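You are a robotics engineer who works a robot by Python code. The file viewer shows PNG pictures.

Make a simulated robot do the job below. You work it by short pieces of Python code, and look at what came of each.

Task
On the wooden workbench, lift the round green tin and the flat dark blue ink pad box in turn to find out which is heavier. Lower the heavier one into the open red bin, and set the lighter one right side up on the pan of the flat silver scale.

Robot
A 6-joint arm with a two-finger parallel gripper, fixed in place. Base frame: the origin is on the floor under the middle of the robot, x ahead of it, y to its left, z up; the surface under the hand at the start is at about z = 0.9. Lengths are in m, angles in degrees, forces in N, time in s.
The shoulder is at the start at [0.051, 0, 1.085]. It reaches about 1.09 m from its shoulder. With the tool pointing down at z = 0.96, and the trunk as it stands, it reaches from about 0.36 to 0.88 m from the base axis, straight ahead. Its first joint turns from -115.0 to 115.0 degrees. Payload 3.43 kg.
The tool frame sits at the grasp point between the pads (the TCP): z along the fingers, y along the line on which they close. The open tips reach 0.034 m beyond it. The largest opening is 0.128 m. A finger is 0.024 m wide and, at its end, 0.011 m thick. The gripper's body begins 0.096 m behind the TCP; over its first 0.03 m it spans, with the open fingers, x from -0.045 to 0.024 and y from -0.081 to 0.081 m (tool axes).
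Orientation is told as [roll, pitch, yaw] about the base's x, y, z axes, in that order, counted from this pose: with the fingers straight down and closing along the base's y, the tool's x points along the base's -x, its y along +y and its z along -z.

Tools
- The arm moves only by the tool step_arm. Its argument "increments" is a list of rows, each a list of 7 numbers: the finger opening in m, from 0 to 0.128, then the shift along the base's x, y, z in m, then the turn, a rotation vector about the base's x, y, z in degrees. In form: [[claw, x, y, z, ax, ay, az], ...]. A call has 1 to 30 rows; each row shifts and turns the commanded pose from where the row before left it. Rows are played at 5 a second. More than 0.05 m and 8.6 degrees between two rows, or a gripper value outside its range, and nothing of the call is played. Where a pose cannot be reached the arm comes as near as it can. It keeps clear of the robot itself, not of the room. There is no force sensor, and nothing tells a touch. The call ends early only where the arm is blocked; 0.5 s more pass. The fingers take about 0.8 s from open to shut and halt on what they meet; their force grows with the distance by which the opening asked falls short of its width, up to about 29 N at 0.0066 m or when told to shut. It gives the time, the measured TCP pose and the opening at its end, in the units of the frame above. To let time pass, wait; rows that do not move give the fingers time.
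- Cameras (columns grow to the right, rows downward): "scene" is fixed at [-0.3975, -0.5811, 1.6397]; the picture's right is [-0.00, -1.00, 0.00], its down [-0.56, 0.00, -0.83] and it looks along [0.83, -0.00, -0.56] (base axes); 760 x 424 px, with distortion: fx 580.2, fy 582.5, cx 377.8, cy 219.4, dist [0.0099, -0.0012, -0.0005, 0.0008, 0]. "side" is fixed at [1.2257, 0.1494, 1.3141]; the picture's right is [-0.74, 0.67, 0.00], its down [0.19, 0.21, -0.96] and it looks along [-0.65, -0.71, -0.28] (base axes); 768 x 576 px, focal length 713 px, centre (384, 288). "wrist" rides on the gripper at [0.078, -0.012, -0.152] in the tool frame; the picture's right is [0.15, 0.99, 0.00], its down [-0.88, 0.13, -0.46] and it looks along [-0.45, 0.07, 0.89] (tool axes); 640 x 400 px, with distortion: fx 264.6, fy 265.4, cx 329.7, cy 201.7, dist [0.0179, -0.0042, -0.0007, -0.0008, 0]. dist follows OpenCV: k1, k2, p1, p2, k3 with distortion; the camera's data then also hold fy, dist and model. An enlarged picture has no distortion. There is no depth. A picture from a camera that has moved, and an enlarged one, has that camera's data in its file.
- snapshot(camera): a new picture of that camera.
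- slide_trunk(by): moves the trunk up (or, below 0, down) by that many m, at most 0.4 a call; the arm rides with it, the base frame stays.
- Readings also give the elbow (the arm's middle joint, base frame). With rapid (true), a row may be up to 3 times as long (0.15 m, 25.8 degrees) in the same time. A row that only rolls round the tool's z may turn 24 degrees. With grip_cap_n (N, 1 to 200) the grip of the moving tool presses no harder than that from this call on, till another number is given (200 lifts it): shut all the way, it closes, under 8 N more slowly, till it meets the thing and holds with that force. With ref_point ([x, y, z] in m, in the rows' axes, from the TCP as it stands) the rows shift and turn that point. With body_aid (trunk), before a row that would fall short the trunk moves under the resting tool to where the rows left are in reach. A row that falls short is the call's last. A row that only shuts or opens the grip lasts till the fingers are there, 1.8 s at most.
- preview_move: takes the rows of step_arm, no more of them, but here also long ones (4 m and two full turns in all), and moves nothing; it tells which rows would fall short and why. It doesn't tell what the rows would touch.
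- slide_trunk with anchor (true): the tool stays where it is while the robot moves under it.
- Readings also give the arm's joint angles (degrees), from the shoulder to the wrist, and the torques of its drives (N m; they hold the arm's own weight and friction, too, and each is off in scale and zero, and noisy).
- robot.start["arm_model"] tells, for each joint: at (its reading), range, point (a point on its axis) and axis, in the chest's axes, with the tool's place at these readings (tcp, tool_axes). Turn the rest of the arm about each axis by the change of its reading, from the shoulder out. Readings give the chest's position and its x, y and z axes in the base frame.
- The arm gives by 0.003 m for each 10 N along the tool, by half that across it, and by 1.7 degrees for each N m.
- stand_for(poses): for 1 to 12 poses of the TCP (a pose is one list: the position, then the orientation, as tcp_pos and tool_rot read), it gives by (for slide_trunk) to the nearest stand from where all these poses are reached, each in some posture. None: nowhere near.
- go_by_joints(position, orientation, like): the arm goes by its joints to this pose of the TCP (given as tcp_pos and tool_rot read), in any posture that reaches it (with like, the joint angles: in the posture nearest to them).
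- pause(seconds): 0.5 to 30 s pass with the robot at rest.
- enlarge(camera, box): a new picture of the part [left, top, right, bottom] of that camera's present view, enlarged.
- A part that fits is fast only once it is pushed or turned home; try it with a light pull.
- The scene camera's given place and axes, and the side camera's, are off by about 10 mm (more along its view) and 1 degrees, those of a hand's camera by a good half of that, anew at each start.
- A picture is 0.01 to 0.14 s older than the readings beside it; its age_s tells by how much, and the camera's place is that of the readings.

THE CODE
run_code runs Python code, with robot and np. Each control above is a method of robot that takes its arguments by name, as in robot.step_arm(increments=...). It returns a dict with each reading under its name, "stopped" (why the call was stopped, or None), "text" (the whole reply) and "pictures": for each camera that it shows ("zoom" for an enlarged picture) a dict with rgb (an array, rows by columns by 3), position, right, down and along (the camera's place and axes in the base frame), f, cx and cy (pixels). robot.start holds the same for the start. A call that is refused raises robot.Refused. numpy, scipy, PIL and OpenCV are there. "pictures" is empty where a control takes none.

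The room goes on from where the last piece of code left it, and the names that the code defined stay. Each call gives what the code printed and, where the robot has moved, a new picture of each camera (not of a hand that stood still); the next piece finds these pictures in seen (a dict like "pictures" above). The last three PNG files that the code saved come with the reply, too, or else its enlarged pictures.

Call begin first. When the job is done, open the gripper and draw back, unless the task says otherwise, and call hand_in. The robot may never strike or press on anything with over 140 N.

Request:
begin()

```text
The code runs in /workdir/runs/start0.
clock: 0.0
tcp_pos: [0.0852, -0.5617, 1.3298]
tool_rot: [0.0, 0.0, 0.1]
gripper_width: 0.128
joint angles: [86.7, 15.7, 0.0, 65.7, 0.0, 98.6, -86.7]
joint torques: [-1.01, -18.68, 0.27, -11.44, 0.15, 0.19, 0.19]
elbow: [0.0586, -0.1514, 1.4766]
trunk travel left (down, up): [-0.6, 0.19]
chest position: [0.0525, -0.0011, 1.0851]
chest axes: [[1.0, 0.0004, 0.0], [-0.0004, 1.0, 0.0001], [0.0, -0.0001, 1.0]]
at 0 s; pictures: scene, wrist, side
```

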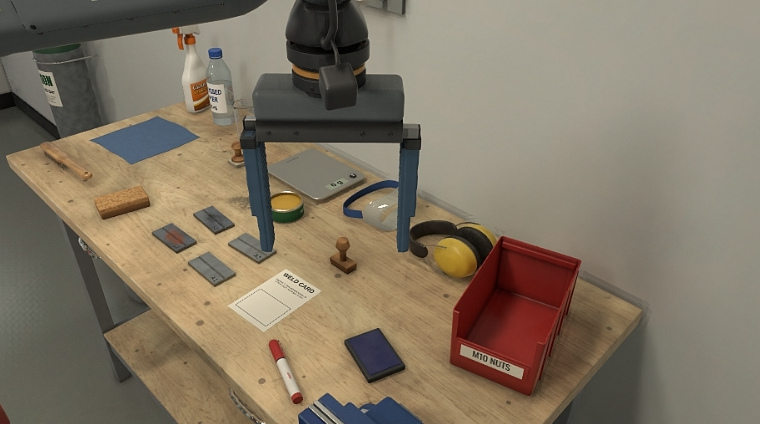

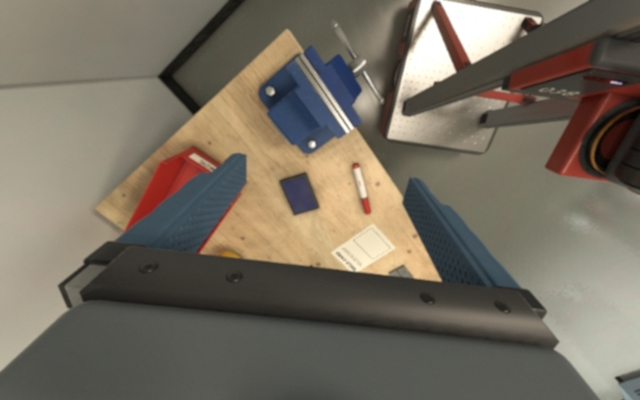

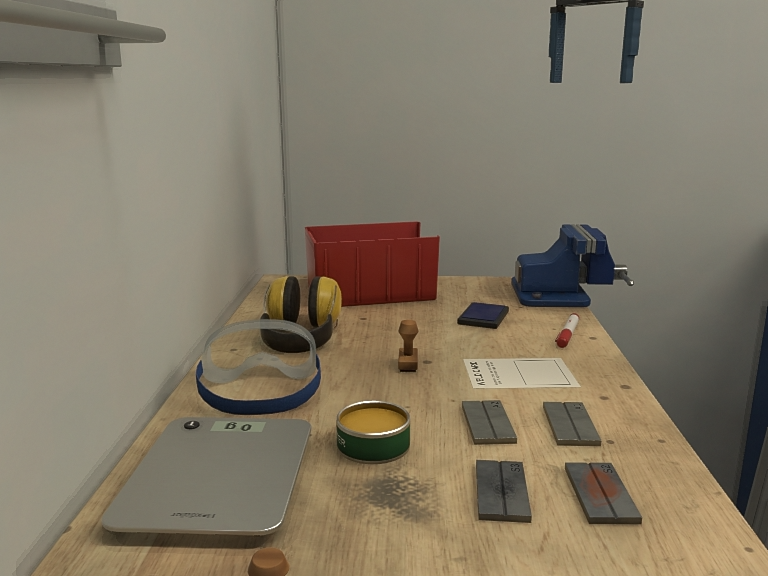

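```python
import json
s=robot.start
for k,v in s.items():
    if k!='pictures': print(k, v)
for c,p in s['pictures'].items():
    print(c,{k:v for k,v in p.items() if k!='rgb'})
r1=robot.enlarge(camera='side',box=[90,370,430,560])
r2=robot.enlarge(camera='side',box=[420,270,560,370])
r3=robot.enlarge(camera='scene',box=[230,130,400,250])
```

```text
stopped None
text clock: 0.0
tcp_pos: [0.0852, -0.5617, 1.3298]
tool_rot: [0.0, 0.0, 0.1]
gripper_width: 0.128
joint angles: [86.7, 15.7, 0.0, 65.7, 0.0, 98.6, -86.7]
joint torques: [-1.01, -18.68, 0.27, -11.44, 0.15, 0.19, 0.19]
elbow: [0.0586, -0.1514, 1.4766]
trunk travel left (down, up): [-0.6, 0.19]
chest position: [0.0525, -0.0011, 1.0851]
chest axes: [[1.0, 0.0004, 0.0], [-0.0004, 1.0, 0.0001], [0.0, -0.0001, 1.0]]
clock 0.0
tcp_pos [0.0852, -0.5617, 1.3298]
tool_rot [0.0, 0.0, 0.1]
gripper_width 0.128
joint angles [86.7, 15.7, 0.0, 65.7, 0.0, 98.6, -86.7]
joint torques [-1.01, -18.68, 0.27, -11.44, 0.15, 0.19, 0.19]
elbow [0.0586, -0.1514, 1.4766]
trunk travel left (down, up) [-0.6, 0.19]
chest position [0.0525, -0.0011, 1.0851]
chest axes [[1.0, 0.0004, 0.0], [-0.0004, 1.0, 0.0001], [0.0, -0.0001, 1.0]]
arm_model {'at': [86.66, 15.68, 0.0, 65.71, 0.0, 98.61, -86.69], 'range': [[-112.0, 112.0], [-18.0, 155.0], [0.0, 0.0], [2.0, 147.0], [-164.0, 164.0], [-115.0, 115.0], [-172.0, 172.0]], 'point': [[0.0, 0.0001, -0.0999], [0.0, 0.0001, 0.0001], [0.002, -0.0339, 0.1214], [0.0089, -0.1526, 0.3934], [0.0163, -0.2791, 0.4541], [0.0328, -0.561, 0.4969], [0.0327, -0.561, 0.4269]], 'axis': [[0.0, -0.0001, -1.0], [0.9983, 0.0582, 0.0], [0.0, 0.0, 0.0], [0.9983, 0.0582, 0.0], [0.0576, -0.987, 0.1498], [0.9983, 0.0582, -0.0001], [-0.0001, -0.0001, -1.0]], 'slides': [False, False, False, False, False, False, False], 'tcp': [0.0327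, -0.5611, 0.2459], 'tool_axes': [[-1.0, -0.0004, 0.0001], [-0.0004, 1.0, -0.0001], [-0.0001, -0.0001, -1.0]]}
scene {'position': array([-0.3975, -0.5811,  1.6397]), 'right': array([-0.001, -1.   ,  0.   ]), 'down': array([-5.558e-01,  6.000e-04, -8.313e-01]), 'along': array([ 8.313e-01, -8.000e-04, -5.558e-01]), 'f': 580.2, 'cx': 377.8, 'cy': 219.4, 'fy': 582.5, 'dist': array([ 0.0099, -0.0012, -0.0005,  0.0008,  0.    ]), 'model': 'radial', 'age_s': 0.082}
wrist {'position': array([ 0.0054, -0.5717,  1.4817]), 'right': array([-1.485e-01,  9.889e-01,  2.000e-04]), 'down': array([0.8801, 0.1321, 0.4559]), 'along': array([ 0.4508,  0.0678, -0.89  ]), 'f': 264.6, 'cx': 329.7, 'cy': 201.7, 'fy': 265.4, 'dist': array([ 0.0179, -0.0042, -0.0007, -0.0008,  0.    ]), 'model': 'radial', 'age_s': 0.094}
side {'position': array([1.2257, 0.1494, 1.3141]), 'right': array([-0.7386,  0.6742,  0.    ]), 'down': array([ 0.1893,  0.2074, -0.9598]), 'along': array([-0.6471, -0.7089, -0.2808]), 'f': 713.0, 'cx': 384.0, 'cy': 288.0, 'age_s': 0.098}
at 0 s; pictures: 002_zoom.png, 003_zoom.png, 004_zoom.png
```

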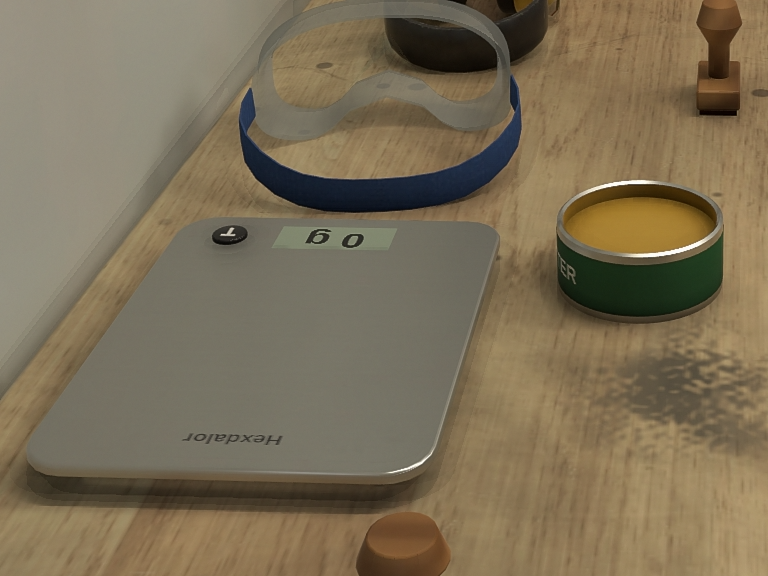

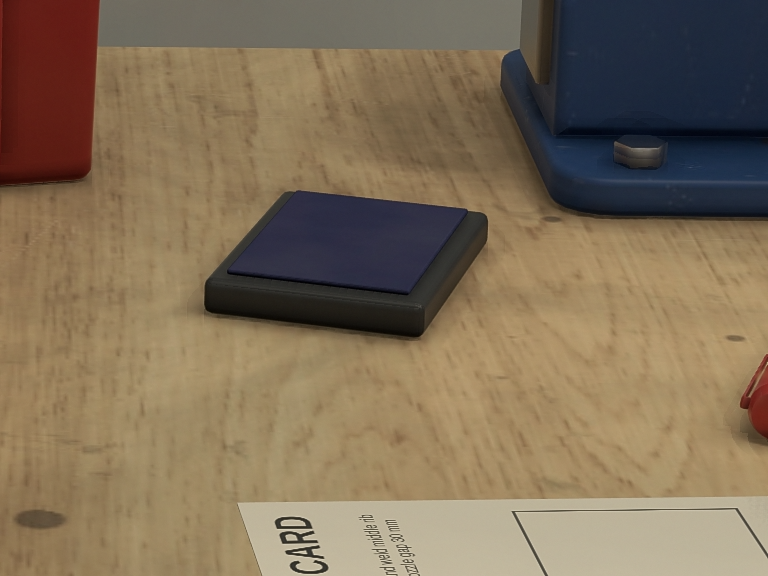

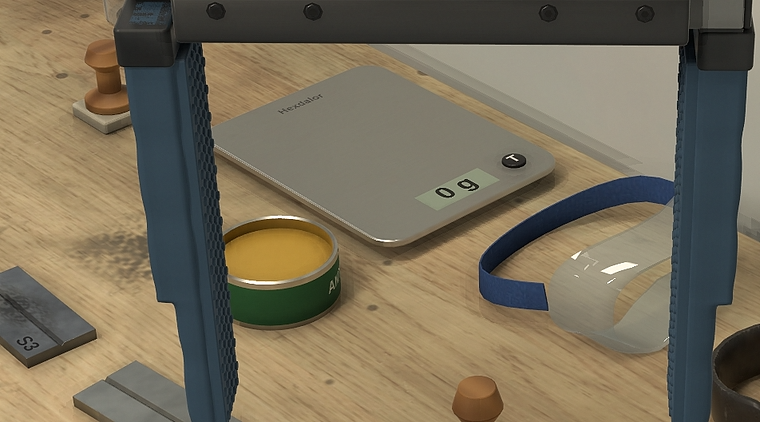

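```python
import cv2
from PIL import Image, ImageDraw
from scipy.spatial.transform import Rotation as Rot
np.set_printoptions(precision=4,suppress=True,linewidth=150)
def ray(p,u,v):
    fx=p['f'];fy=p.get('fy',fx)
    if 'dist' in p and p['dist'] is not None:
        K=np.array([[fx,0,p['cx']],[0,fy,p['cy']],[0,0,1.]])
        x,y=cv2.undistortPoints(np.array([[[u,v]]],float),K,np.array(p['dist'],float))[0,0]
    else:
        x=(u-p['cx'])/fx;y=(v-p['cy'])/fy
    d=np.array(p['along'])+x*np.array(p['right'])+y*np.array(p['down'])
    return np.array(p['position']),d/np.linalg.norm(d)
def onz(p,u,v,z):
    o,d=ray(p,u,v);return o+d*(z-o[2])/d[2]
def tri(*obs):
    A=np.zeros((3,3));b=np.zeros(3);R=[]
    for p,u,v in obs:
        o,d=ray(p,u,v);M=np.eye(3)-np.outer(d,d);A+=M;b+=M@o;R.append((o,M))
    x=np.linalg.solve(A,b)
    return x,[float(np.linalg.norm(M@(x-o))) for o,M in R]
def proj(p,X):
    X=np.array(X,float)-p['position']
    z=X@p['along'];x=X@p['right']/z;y=X@p['down']/z
    if 'dist' in p and p['dist'] is not None:
        k1,k2,p1,p2,k3=p['dist'];r2=x*x+y*y;f=1+k1*r2+k2*r2*r2
        x,y=x*f+2*p1*x*y+p2*(r2+2*x*x),y*f+p1*(r2+2*y*y)+2*p2*x*y
    return np.array([p['cx']+p['f']*x,p['cy']+p.get('fy',p['f'])*y])
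S=s['pictures']['scene'];D=s['pictures']['side'];W=s['pictures']['wrist']
Z1=r1['pictures']['zoom'];Z2=r2['pictures']['zoom'];Z3=r3['pictures']['zoom']
print({k:v for k,v in Z1.items() if k!='rgb'})
print('tin top',tri((Z1,640,221),(Z3,278,250)))
print('T',tri((Z1,229,233),(Z3,513,159)))
print('disp',tri((Z1,334,238),(Z3,454,190)))
print('hex',tri((Z1,232,439),(Z3,301,103)))
print('pad',tri((Z2,350,241),(S,375,352),(W,299,193)))
print('stamp',tri((D,408,323),(S,343,240)))
print('bin corners')
for a,b in [((306,228),(581,261)),((315,242),(502,237)),((439,237),(454,308)),((419,223),(545,343))]:
    print(tri((D,*a),(S,*b)))
for u,v in [(6,156),(642,310)]:print(onz(S,u,v,0.9))
r4=robot.enlarge(camera='scene',box=[420,220,620,400])
r5=robot.enlarge(camera='side',box=[250,200,460,360])
r6=robot.enlarge(camera='scene',box=[310,310,440,400])
```

```text
{'position': array([1.2257, 0.1494, 1.3141]), 'right': array([-0.7386,  0.6742,  0.    ]), 'down': array([ 0.1893,  0.2074, -0.9598]), 'along': array([-0.6471, -0.7089, -0.2808]), 'f': 1610.6, 'cx': 664.1, 'cy': -74.5, 'age_s': 0.098}
tin top (array([ 0.7391, -0.3828,  0.942 ]), [0.015040854618944183, 0.015040854618944107])
T (array([ 0.8874, -0.5281,  0.9291]), [0.015542496988343549, 0.015542496988343623])
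disp (array([ 0.8487, -0.4897,  0.9269]), [0.017056234483560178, 0.017056234483560445])
hex (array([ 0.9704, -0.3675,  0.9292]), [0.015364274640703503, 0.015364274640703442])
pad (array([ 0.287 , -0.5969,  0.9193]), [0.01636610445650257, 0.019977829186025135, 0.010334830515608007])
stamp (array([ 0.547 , -0.5242,  0.9729]), [0.016212019278220486, 0.016212019278220736])
bin corners
(array([ 0.416 , -0.9463,  1.0253]), [0.016515197700824595, 0.016515197700824314])
(array([ 0.4867, -0.8215,  1.0279]), [0.018151741718965428, 0.01815174171896545])
(array([ 0.288 , -0.7114,  1.0293]), [0.01578006448777101, 0.015780064487771236])
(array([ 0.2159, -0.8359,  1.0271]), [0.01540055222392292, 0.015400552223922918])
[1.0193 0.4327 0.9   ]
[ 0.4067 -1.0721  0.9   ]
at 0 s; pictures: 005_zoom.png, 006_zoom.png, 007_zoom.png
```

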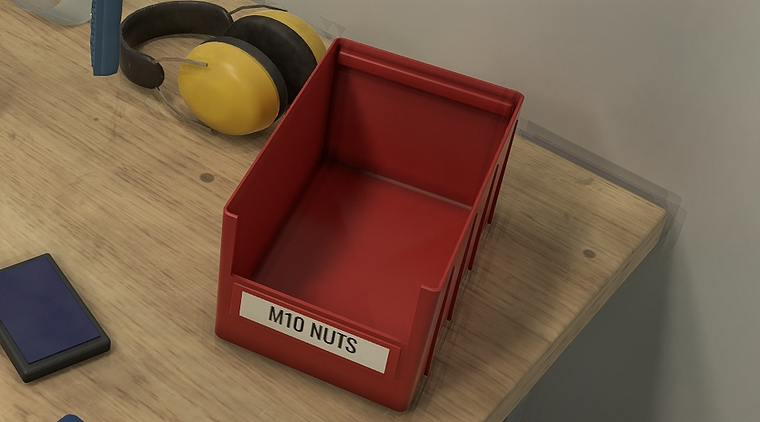

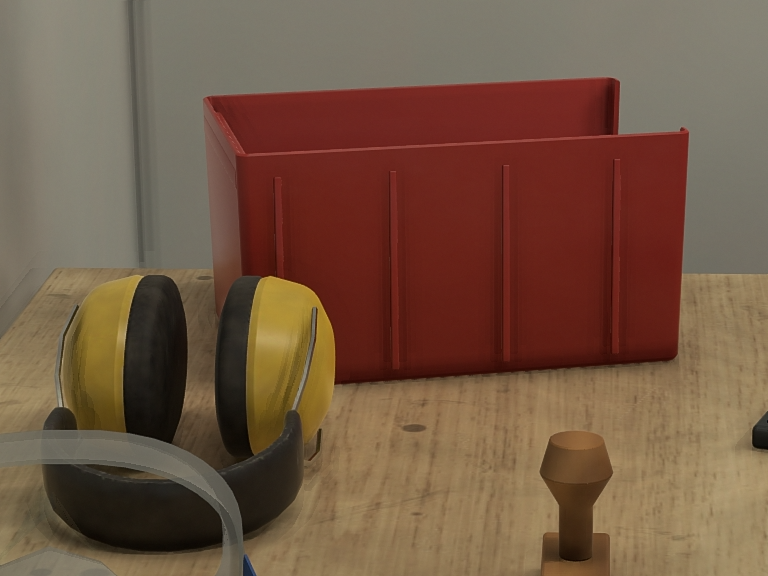

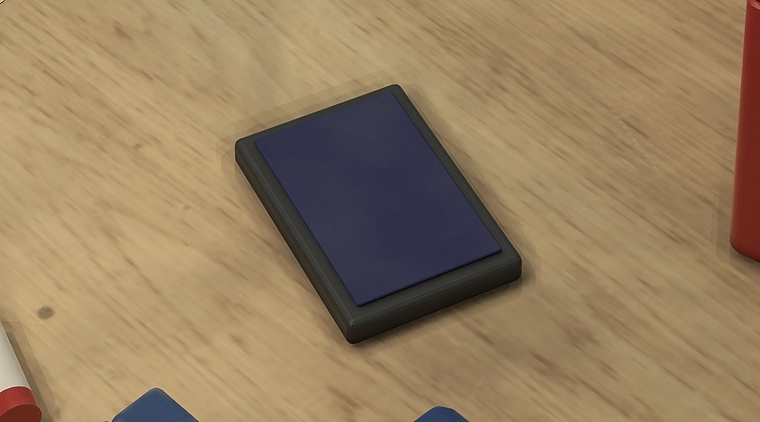

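```python
print('wall fixture',tri((D,121,66),(S,405,14)))
R0=np.diag([-1.,1,-1])
def Rof(rpy): return Rot.from_euler('xyz',rpy,degrees=True).as_matrix()@R0
def rpy_of(R): return Rot.from_matrix(R@R0.T).as_euler('xyz',degrees=True)
for i in range(4):
    r=robot.pause(seconds=0.5);print(r['clock'],r['tcp_pos'],r['tool_rot'],r['joint torques'])
for pose in ([0.91,-0.42,0.96,0,-25,-26],[0.91,-0.42,0.96,0,-30,-26],[0.91,-0.42,0.96,0,-35,-26],[0.91,-0.42,1.02,0,-35,-26],[0.35,-0.83,0.94,0,0,-30],[0.32,-0.80,0.94,0,0,-30],[0.32,-0.80,1.1,0,0,-30]):
    try: print(pose,robot.stand_for(poses=[pose])['text'])
    except Exception as e: print(pose,e)
print([onz(Z2,u,v,0.915) for u,v in [(205,282),(424,306),(488,215),(288,191)]])
Z6=r6['pictures']['zoom']
print([onz(Z6,u,v,0.915) for u,v in [(234,142),(398,83),(523,259),(352,321)]])
```

```text
wall fixture (array([ 0.8877, -0.6415,  1.3195]), [0.00892172778234611, 0.00892172778234635])
0.5 [0.0849, -0.5617, 1.3297] [0.0, 0.0, 0.1] [0.07, -18.12, -0.15, -10.98, 0.21, 0.21, 0.2]
1.0 [0.0849, -0.5617, 1.3298] [0.0, 0.0, 0.1] [0.54, -17.48, 0.73, -11.41, 0.2, 0.26, 0.36]
1.5 [0.085, -0.5617, 1.3298] [0.0, 0.0, 0.1] [0.28, -18.29, -0.01, -11.58, 0.24, 0.16, 0.19]
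2.0 [0.085, -0.5617, 1.3298] [0.0, 0.0, 0.1] [-0.32, -18.44, 0.57, -11.43, 0.15, 0.23, 0.11]
[0.91, -0.42, 0.96, 0, -25, -26] by: None
[0.91, -0.42, 0.96, 0, -30, -26] by: None
[0.91, -0.42, 0.96, 0, -35, -26] by: None
[0.91, -0.42, 1.02, 0, -35, -26] by: None
[0.35, -0.83, 0.94, 0, 0, -30] by: None
[0.32, -0.8, 0.94, 0, 0, -30] by: None
[0.32, -0.8, 1.1, 0, 0, -30] by: None
[array([ 0.3407, -0.6312,  0.915 ]), array([ 0.3077, -0.5697,  0.915 ]), array([ 0.2192, -0.6141,  0.915 ]), array([ 0.2481, -0.6766,  0.915 ])]
[array([ 0.315 , -0.5237,  0.915 ]), array([ 0.3453, -0.5836,  0.915 ]), array([ 0.2591, -0.6268,  0.915 ]), array([ 0.2316, -0.5677,  0.915 ])]
at 2 s; pictures: scene, wrist, side
```

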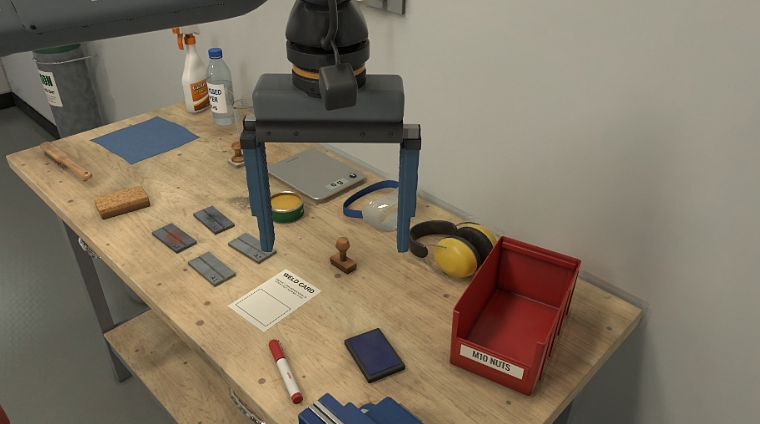

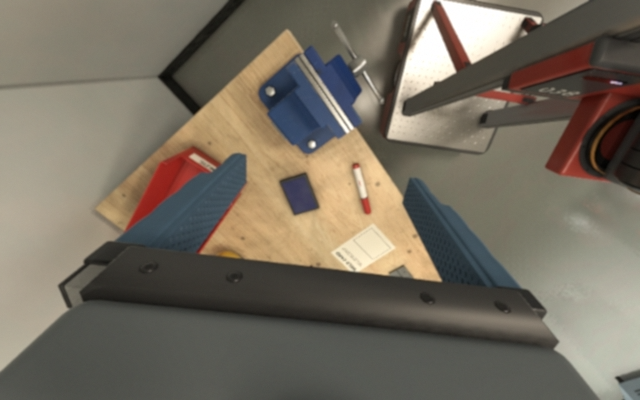

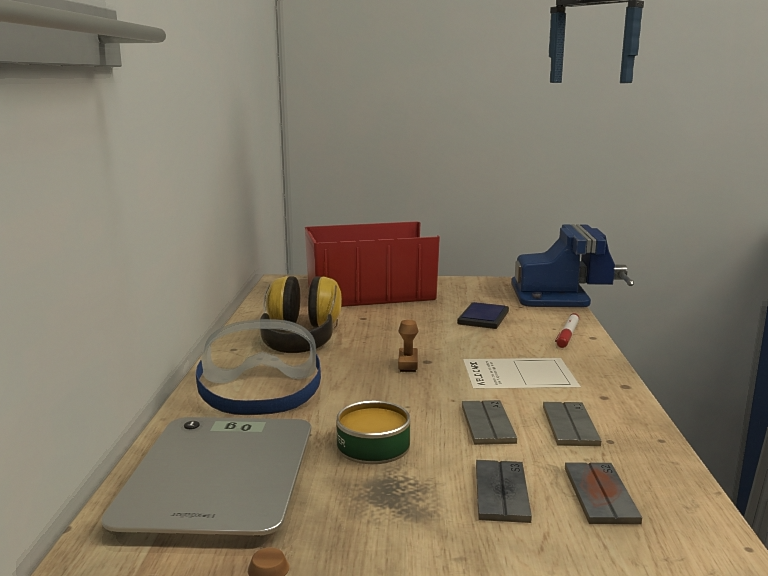

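```python
last=r
def rows_to(pos,rpy,claw,frm=None,step=0.03,astep=6):
    p0,r0=(last['tcp_pos'],last['tool_rot']) if frm is None else frm
    dp=np.array(pos,float)-np.array(p0)
    rv=Rot.from_matrix(Rof(rpy)@Rof(r0).T).as_rotvec(degrees=True)
    n=int(max(1,np.ceil(np.linalg.norm(dp)/step),np.ceil(np.linalg.norm(rv)/astep)))
    return [[claw,*(dp/n),*(rv/n)] for _ in range(n)]
def prev(pos,rpy):
    rows=rows_to(pos,rpy,0.128,step=0.1,astep=15)
    return robot.preview_move(increments=[[float(x) for x in r] for r in rows])['text']
for pose in ([0.91,-0.42,0.96,0,-35,-26],[0.91,-0.42,0.96,0,-45,-26],[0.88,-0.41,0.96,0,-35,-26],[0.74,-0.38,0.94,0,0,-29],[0.32,-0.80,0.94,0,0,-30],[0.35,-0.83,0.94,0,-15,-67],[0.28,-0.6,0.94,0,0,-30]):
    print(pose,robot.stand_for(poses=[pose])['text'],prev(pose[:3],pose[3:]))
```

```text
[0.91, -0.42, 0.96, 0, -35, -26] by: None every row is in reach
[0.91, -0.42, 0.96, 0, -45, -26] by: -0.1 every row is in reach
[0.88, -0.41, 0.96, 0, -35, -26] by: -0.1 every row is in reach
[0.74, -0.38, 0.94, 0, 0, -29] by: 0.0 every row is in reach
[0.32, -0.8, 0.94, 0, 0, -30] by: None would fall short: row 6 (row 6: the arm is stretched; short by 0.01 m and 1.0 degrees; no clear posture reaches the last pose from here; it does with the tool turned by [-14.0, -4.0, 0.0] degrees about the base axes; with body_aid the robot looks for a place from which the rows are in reach)
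[0.35, -0.83, 0.94, 0, -15, -67] by: None every row is in reach
[0.28, -0.6, 0.94, 0, 0, -30] by: 0.0 every row is in reach
at 2 s; pictures: scene, wrist, side
```

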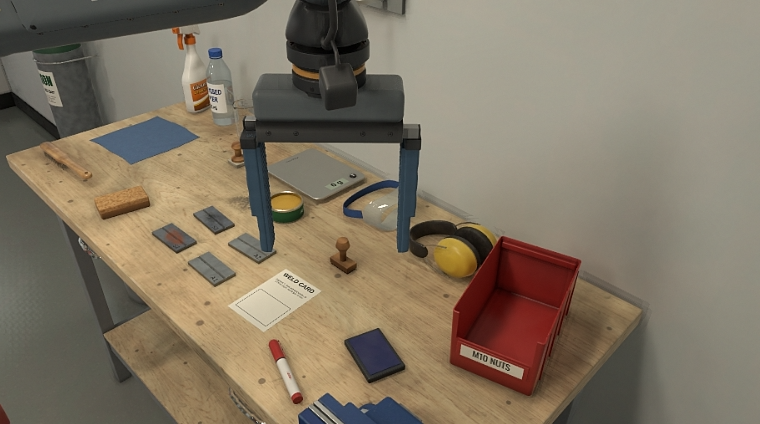

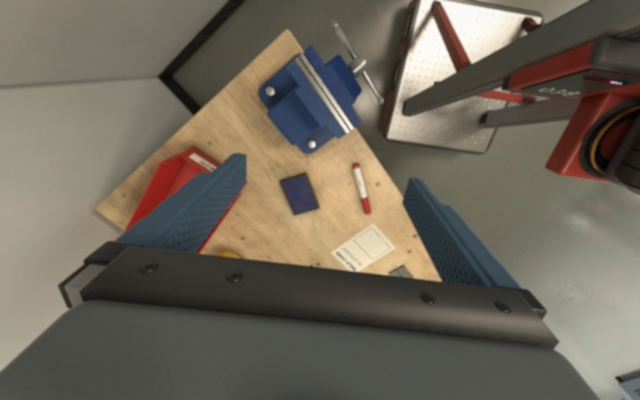

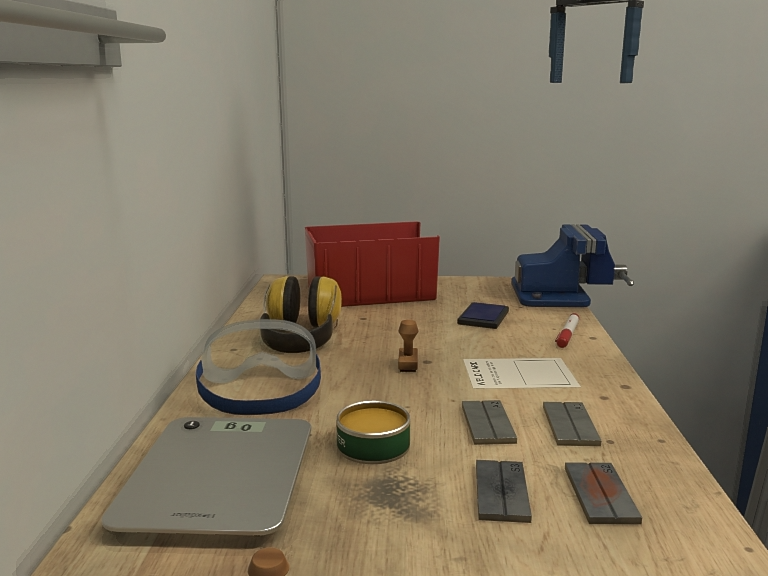

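```python
views=[]
def play(rows,**kw):
    global last
    rows=[[float(x) for x in r] for r in rows]
    for i in range(0,len(rows),30):
        last=robot.step_arm(increments=rows[i:i+30],**kw)
        if last['stopped']:
            print('STOPPED',last['text']);return False
    return True
def st():
    print('t',last['clock'],'pos',last['tcp_pos'],'rot',last['tool_rot'],'w',last['gripper_width'],'q',last['joint angles'],'chest',last['chest position'])
def go(pos,rpy,claw,step=0.03,astep=6,**kw):
    ok=play(rows_to(pos,rpy,claw,step=step,astep=astep),**kw);st();return ok
def grab(name):
    robot.pause(seconds=0.5)
    v={'name':name}
    for c in ('wrist','scene','side'):
        q=robot.snapshot(camera=c);v[c]=q['pictures'][c]
    v['pos']=np.array(q.get('tcp_pos',last['tcp_pos']));v['rot']=np.array(q.get('tool_rot',last['tool_rot']));v['w']=last['gripper_width']
    views.append(v);return v
def save(p,name,k=2):
    im=Image.fromarray(p['rgb']);im.resize((im.width*k,im.height*k),Image.LANCZOS).save(name)
views.append({'name':'start','wrist':W,'scene':S,'side':D,'pos':np.array(s['tcp_pos']),'rot':np.array(s['tool_rot']),'w':0.128})
go([0.24,-0.56,1.16],[0,0,-50],0.128)
v=grab('A');save(v['wrist'],'A.png')
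print(last['text'])
```

```text
t 4.3 pos [0.2392, -0.5617, 1.1601] rot [0.1, 0.1, -50.2] w 0.128 q [71.5, 18.7, 0.0, 84.8, 0.1, 76.6, -21.5] chest [0.0525, -0.0011, 1.0852]
clock: 4.3
tcp_pos: [0.2392, -0.5617, 1.1601]
tool_rot: [0.1, 0.1, -50.2]
gripper_width: 0.128
joint angles: [71.5, 18.7, 0.0, 84.8, 0.1, 76.6, -21.5]
joint torques: [0.52, -20.17, -0.15, -11.47, 0.22, 0.17, 0.19]
elbow: [0.1048, -0.1625, 1.4696]
joints allow a turn about the tool's z of: [190.0, -150.0]
trunk travel left (down, up): [-0.6, 0.19]
chest position: [0.0525, -0.0011, 1.0852]
chest axes: [[1.0, 0.0, 0.0], [0.0, 1.0, 0.0001], [0.0, -0.0001, 1.0]]
at 5 s; pictures: scene, wrist, side, A.png
```

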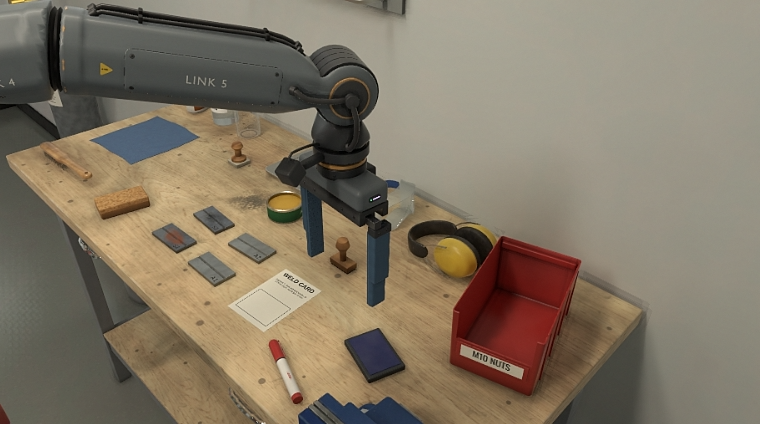

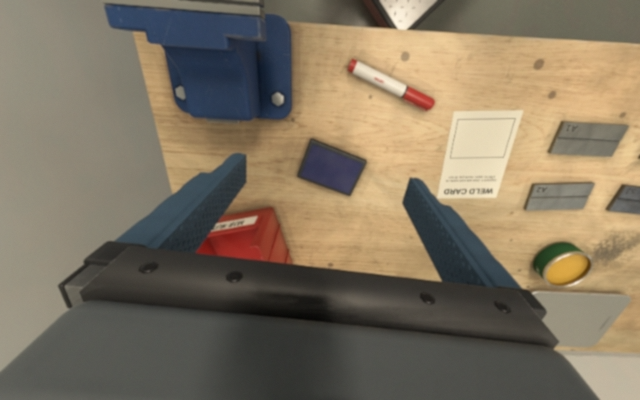

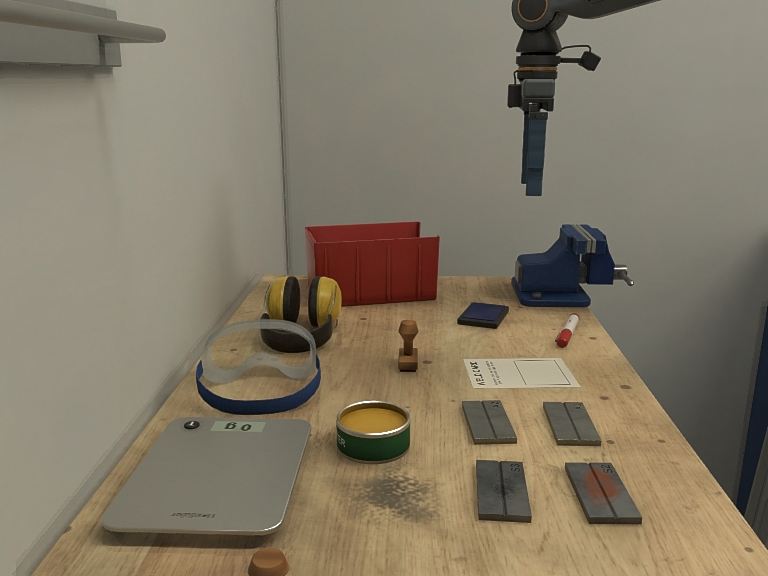

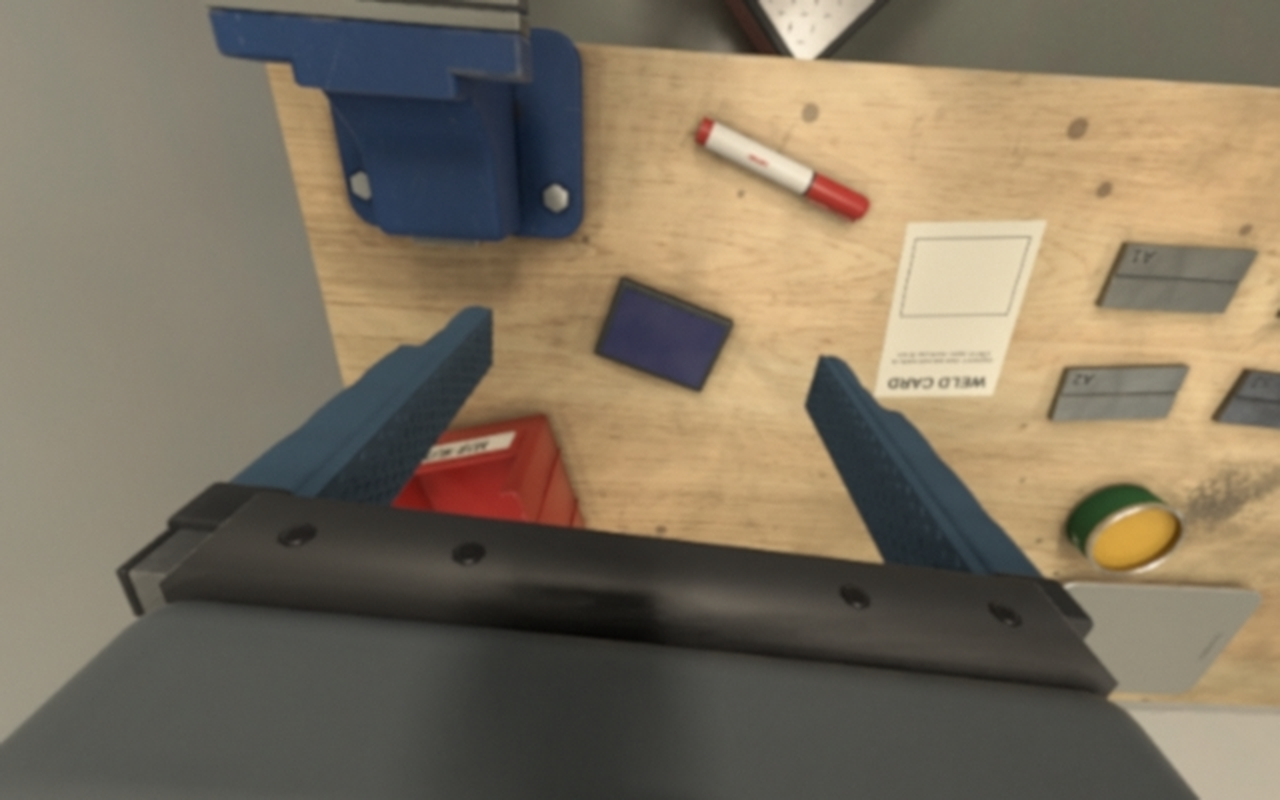

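```python
go([0.33,-0.76,1.16],[0,-15,-65],0.128)
v=grab('B');save(v['wrist'],'B.png')
go([0.48,-0.46,1.12],[0,0,-100],0.128)
v=grab('C');save(v['wrist'],'C.png')
go([0.70,-0.36,1.08],[0,-10,-28],0.128)
v=grab('D');save(v['wrist'],'D.png')
```

```text
t 6.8 pos [0.3285, -0.7586, 1.1602] rot [-0.1, -14.7, -64.8] w 0.128 q [70.3, 44.8, 0.0, 44.1, 1.4, 76.4, -5.6] chest [0.0525, -0.0012, 1.0851]
t 10.1 pos [0.4837, -0.458, 1.1182] rot [-0.2, -0.3, -100.3] w 0.128 q [46.6, 24.9, 0.0, 81.4, -0.3, 73.5, 53.7] chest [0.0525, -0.0011, 1.0851]
t 13.6 pos [0.6956, -0.3615, 1.084] rot [-0.1, -10.1, -27.7] w 0.128 q [29.4, 35.9, 0.0, 69.4, 0.3, 64.5, -1.7] chest [0.0525, -0.001, 1.0852]
at 14 s; pictures: scene, wrist, side, B.png, C.png, D.png
```

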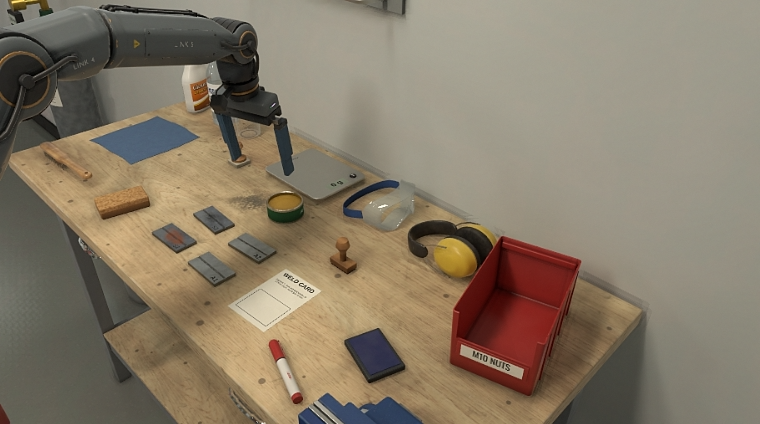

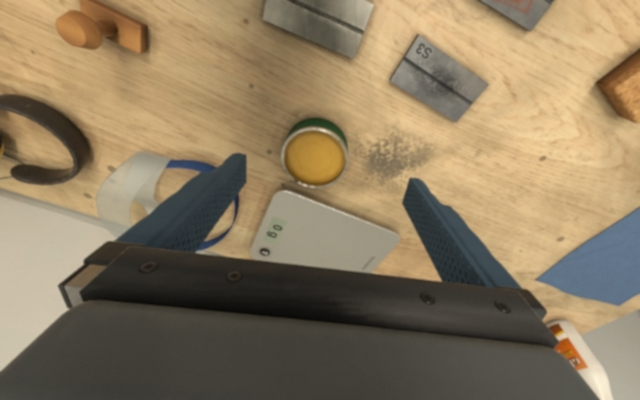

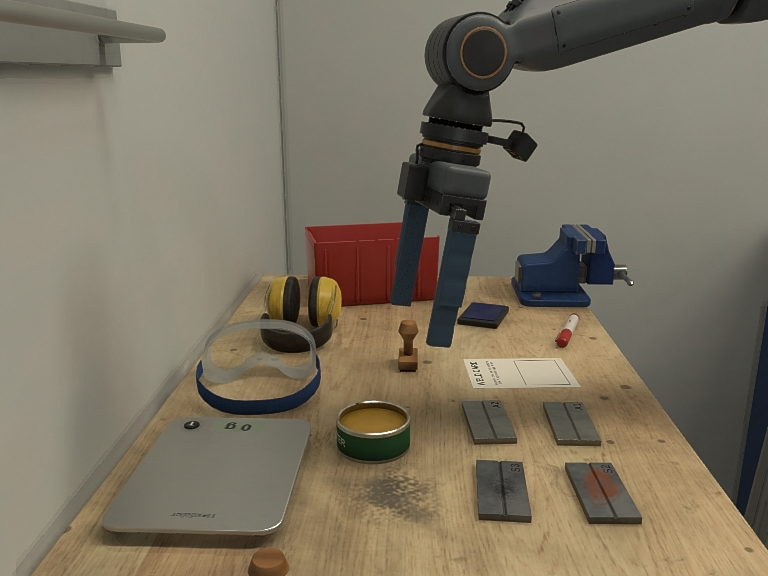

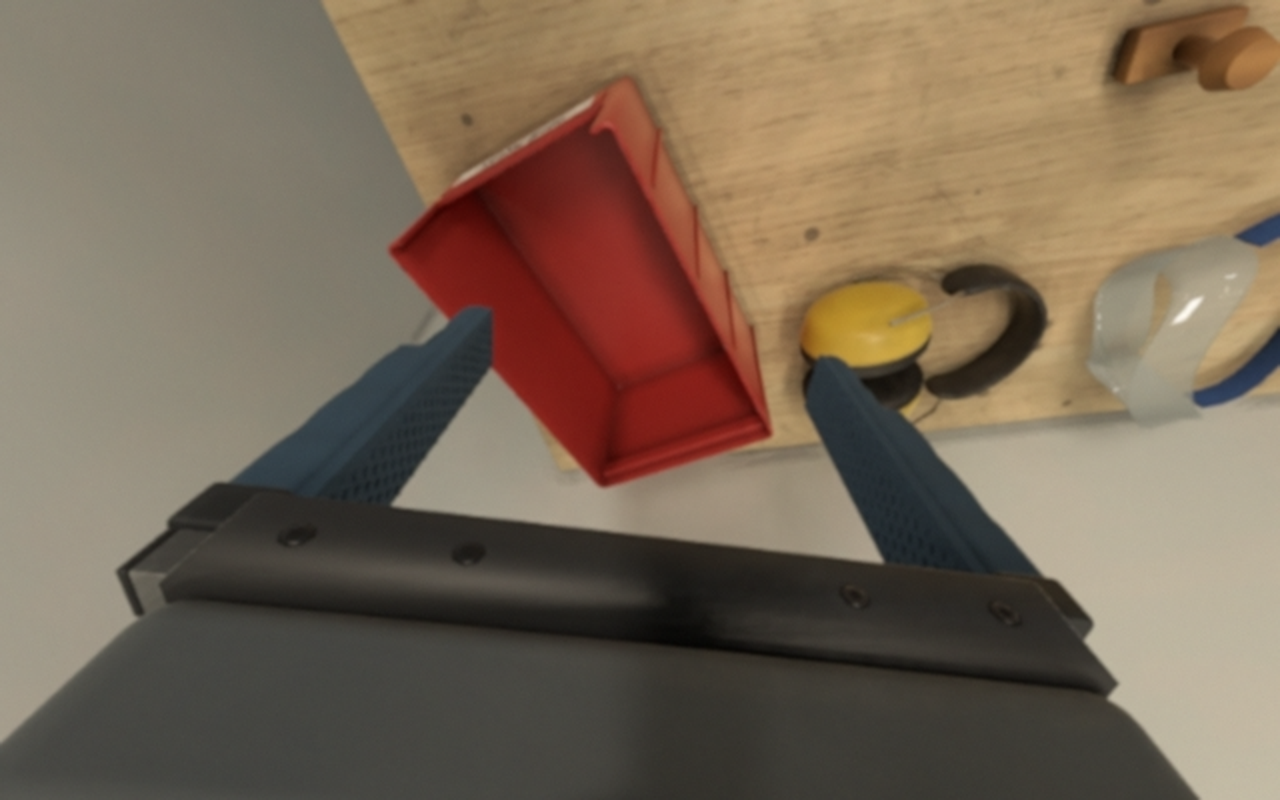

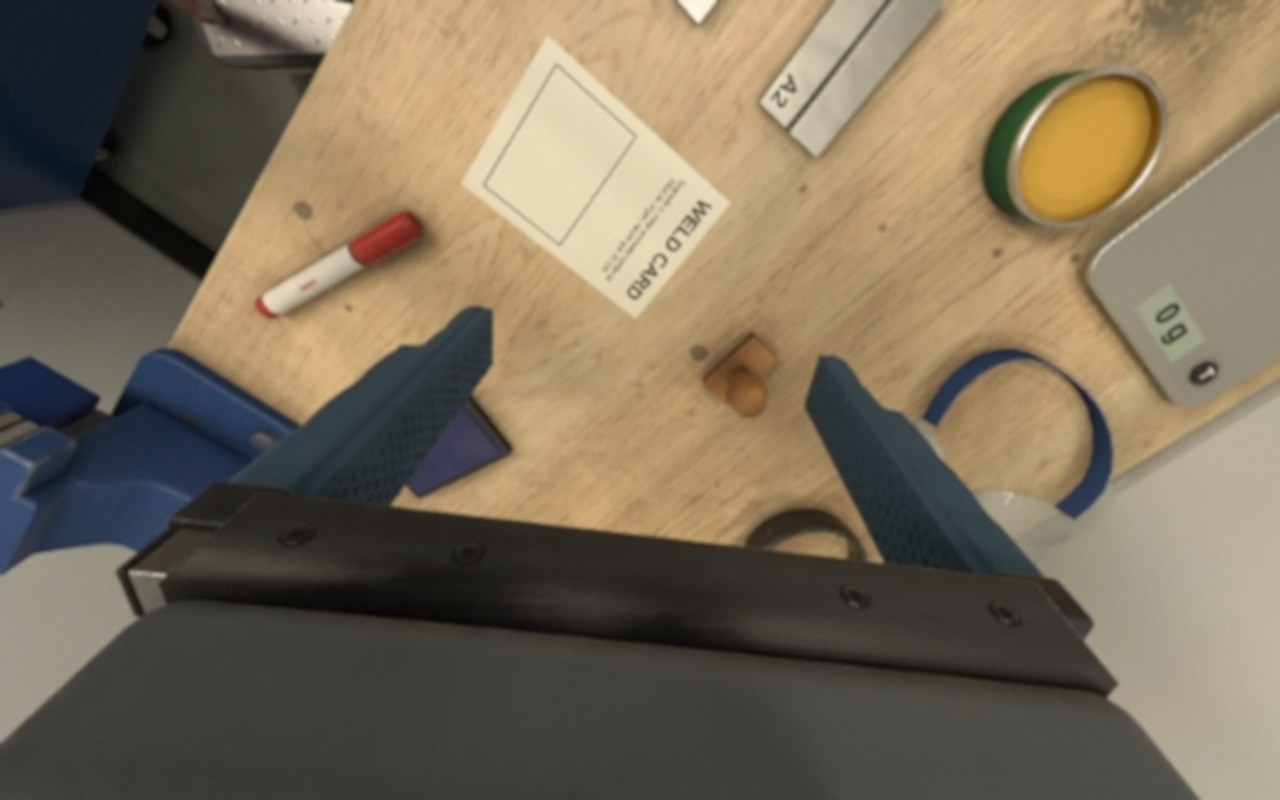

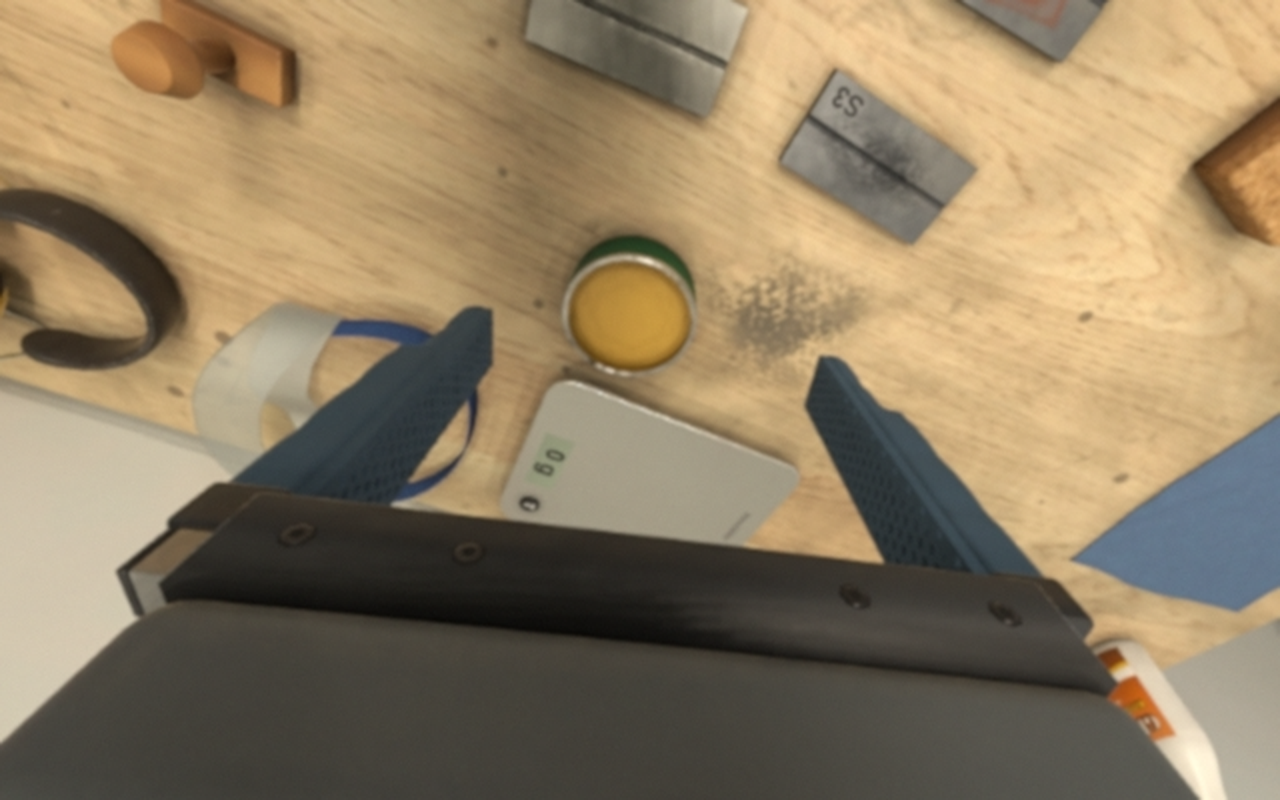

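```python
def crop(p,box,k):
    im=Image.fromarray(p['rgb']).crop(box);return im.resize((im.width*k,im.height*k),Image.BICUBIC)
def toolpts(v,P): return [v['pos']+Rof(v['rot'])@np.array(x) for x in P]
TIP=[(0.012,-0.064,0.034),(-0.012,-0.064,0.034),(0.012,0.064,0.034),(-0.012,0.064,0.034)]
for v in views:
    print(v['name'],v['pos'],v['rot'])
    for c in ('wrist','scene','side'):
        print('  ',c,[np.round(proj(v[c],X),1).tolist() for X in toolpts(v,TIP)])
e1=robot.enlarge(camera='side',box=[370,260,610,440])['pictures']['zoom']
e2=robot.enlarge(camera='scene',box=[200,240,380,340])['pictures']['zoom']
e3=robot.enlarge(camera='scene',box=[200,130,380,230])['pictures']['zoom']
```

```text
start [ 0.0852 -0.5617  1.3298] [0.  0.  0.1]
   wrist [[242.0, 157.2], [242.1, 187.3], [412.8, 181.3], [404.1, 208.9]]
   scene [[421.8, 243.6], [420.3, 229.9], [294.3, 243.8], [297.0, 230.1]]
   side [[564.2, 89.9], [556.5, 90.0], [628.6, 90.7], [621.2, 90.8]]
A [ 0.2392 -0.5617  1.1601] [  0.1   0.1 -50.2]
   wrist [[243.2, 156.9], [243.2, 187.0], [413.9, 181.5], [405.0, 209.0]]
   scene [[386.6, 298.9], [400.2, 291.2], [329.7, 253.7], [342.9, 247.4]]
   side [[537.4, 190.8], [523.5, 190.5], [542.9, 202.6], [527.5, 202.3]]
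B [ 0.3285 -0.7586  1.1602] [ -0.1 -14.7 -64.8]
   wrist [[243.5, 153.8], [243.6, 184.0], [414.3, 177.8], [405.5, 205.5]]
   scene [[516.9, 259.4], [530.6, 251.9], [468.7, 215.4], [481.2, 208.8]]
   side [[425.6, 185.1], [413.9, 181.2], [400.9, 195.1], [388.3, 190.8]]
C [ 0.4837 -0.458   1.1182] [  -0.2   -0.3 -100.3]
   wrist [[244.9, 154.3], [244.8, 184.7], [416.3, 178.5], [407.4, 206.4]]
   scene [[291.7, 222.8], [305.3, 224.2], [312.0, 185.5], [324.3, 186.6]]
   side [[526.2, 250.4], [514.6, 247.0], [453.3, 262.7], [442.3, 258.8]]
D [ 0.6956 -0.3615  1.084 ] [ -0.1 -10.1 -27.7]
   wrist [[242.5, 155.0], [242.7, 185.4], [414.5, 178.9], [405.7, 206.8]]
   scene [[297.8, 172.8], [303.9, 166.2], [248.6, 159.4], [255.1, 153.2]]
   side [[415.0, 314.1], [395.7, 312.3], [452.1, 352.9], [430.0, 351.2]]
at 14 s; pictures: 057_zoom.png, 058_zoom.png, 059_zoom.png
```

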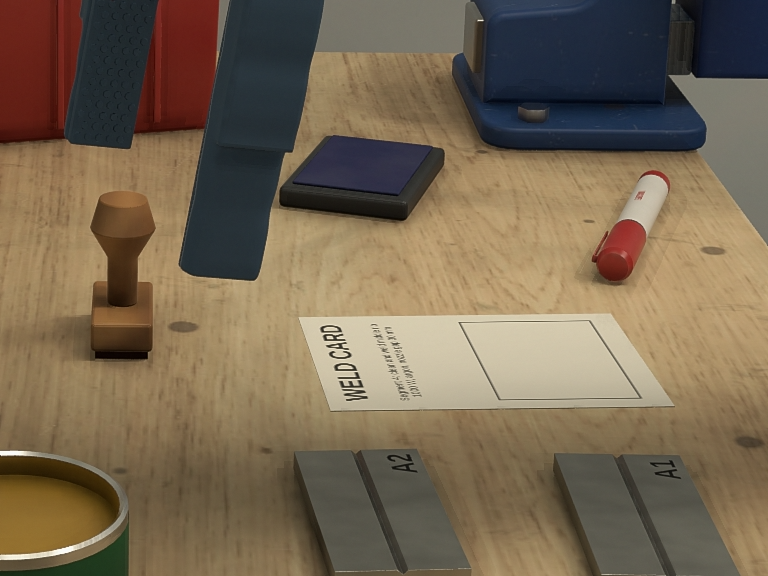

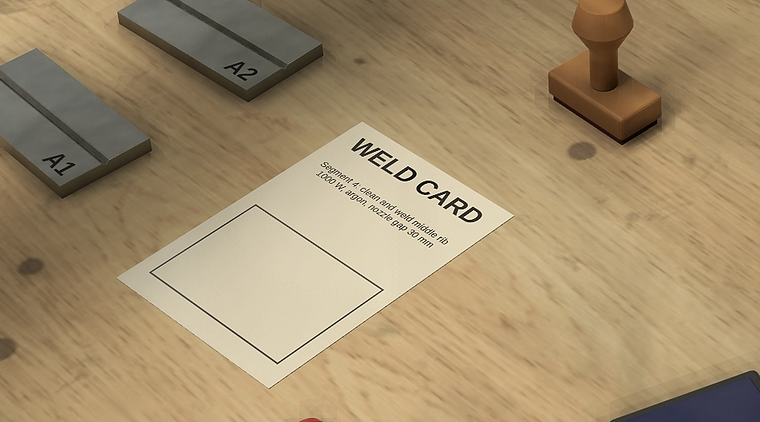

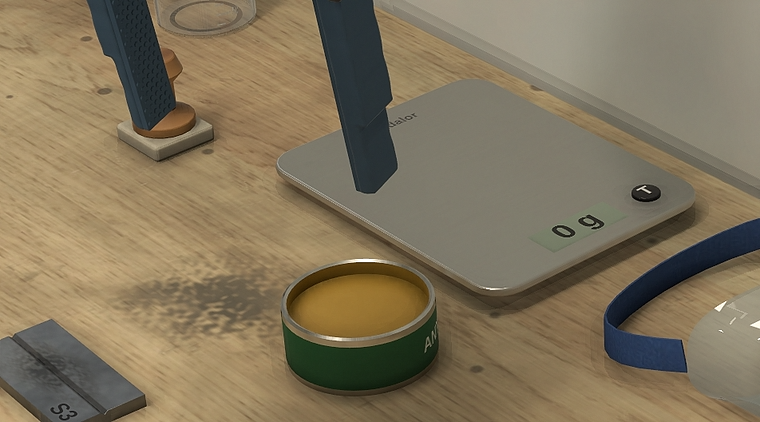

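```python
def camR(p):
    M=np.column_stack([p['right'],p['down'],p['along']]);U,_,Vt=np.linalg.svd(M);return U@Vt
Rt=Rof(s['tool_rot']);Rct=Rt.T@camR(W);pct=Rt.T@(W['position']-np.array(s['tcp_pos']))
print(Rct,pct)
for v in views:
    Rv=camR(v['wrist'])@Rct.T;v['R']=Rv;v['p']=v['wrist']['position']-Rv@pct
    print(v['name'],v['p'],rpy_of(Rv),v['pos'])
last=robot.pause(seconds=0.5);st()
def sheet(cam,name):
    ims=[]
    for v in views:
        c=np.mean([proj(v[cam],v['p']+v['R']@np.array(x)) for x in TIP],0)
        x0,y0=int(c[0]-85),int(c[1]-45)
        im=crop(v[cam],(x0,y0,x0+160,y0+90),4);d=ImageDraw.Draw(im);d.text((3,3),f"{v['name']} x0={x0} y0={y0}",fill=(255,255,0));ims.append(im);print(cam,v['name'],x0,y0)
    sh=Image.new('RGB',(1280,360*3))
    for i,im in enumerate(ims):sh.paste(im,((i%2)*640,(i//2)*360))
    sh.save(name)
sheet('scene','s1.png');sheet('side','s2.png')
```

```text
[[ 0.1468 -0.8804 -0.451 ]
 [ 0.9892  0.1306  0.0671]
 [-0.0002 -0.4559  0.89  ]] [ 0.0798 -0.0099 -0.1519]
start [ 0.0852 -0.5617  1.3298] [-0.   0.   0.1] [ 0.0852 -0.5617  1.3298]
A [ 0.2386 -0.5623  1.1601] [  0.138   -0.0047 -50.0195] [ 0.2392 -0.5617  1.1601]
B [ 0.3286 -0.7607  1.162 ] [ -0.0551 -14.8522 -64.8558] [ 0.3285 -0.7586  1.1602]
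C [ 0.481  -0.4602  1.1182] [   0.0842   -0.1357 -100.2131] [ 0.4837 -0.458   1.1182]
D [ 0.6972 -0.3629  1.0839] [ -0.1161 -10.1564 -27.8668] [ 0.6956 -0.3615  1.084 ]
t 14.6 pos [0.6957, -0.3617, 1.0842] rot [0.0, -10.1, -27.9] w 0.128 q [29.4, 35.8, 0.0, 69.4, 0.3, 64.5, -1.7] chest [0.0525, -0.001, 1.0852]
scene start 273 191
scene A 280 228
scene B 415 187
scene C 224 160
scene D 192 117
side start 507 45
side A 447 151
side B 321 141
side C 399 209
side D 336 287
at 15 s; pictures: scene, wrist, side, s1.png, s2.png
```

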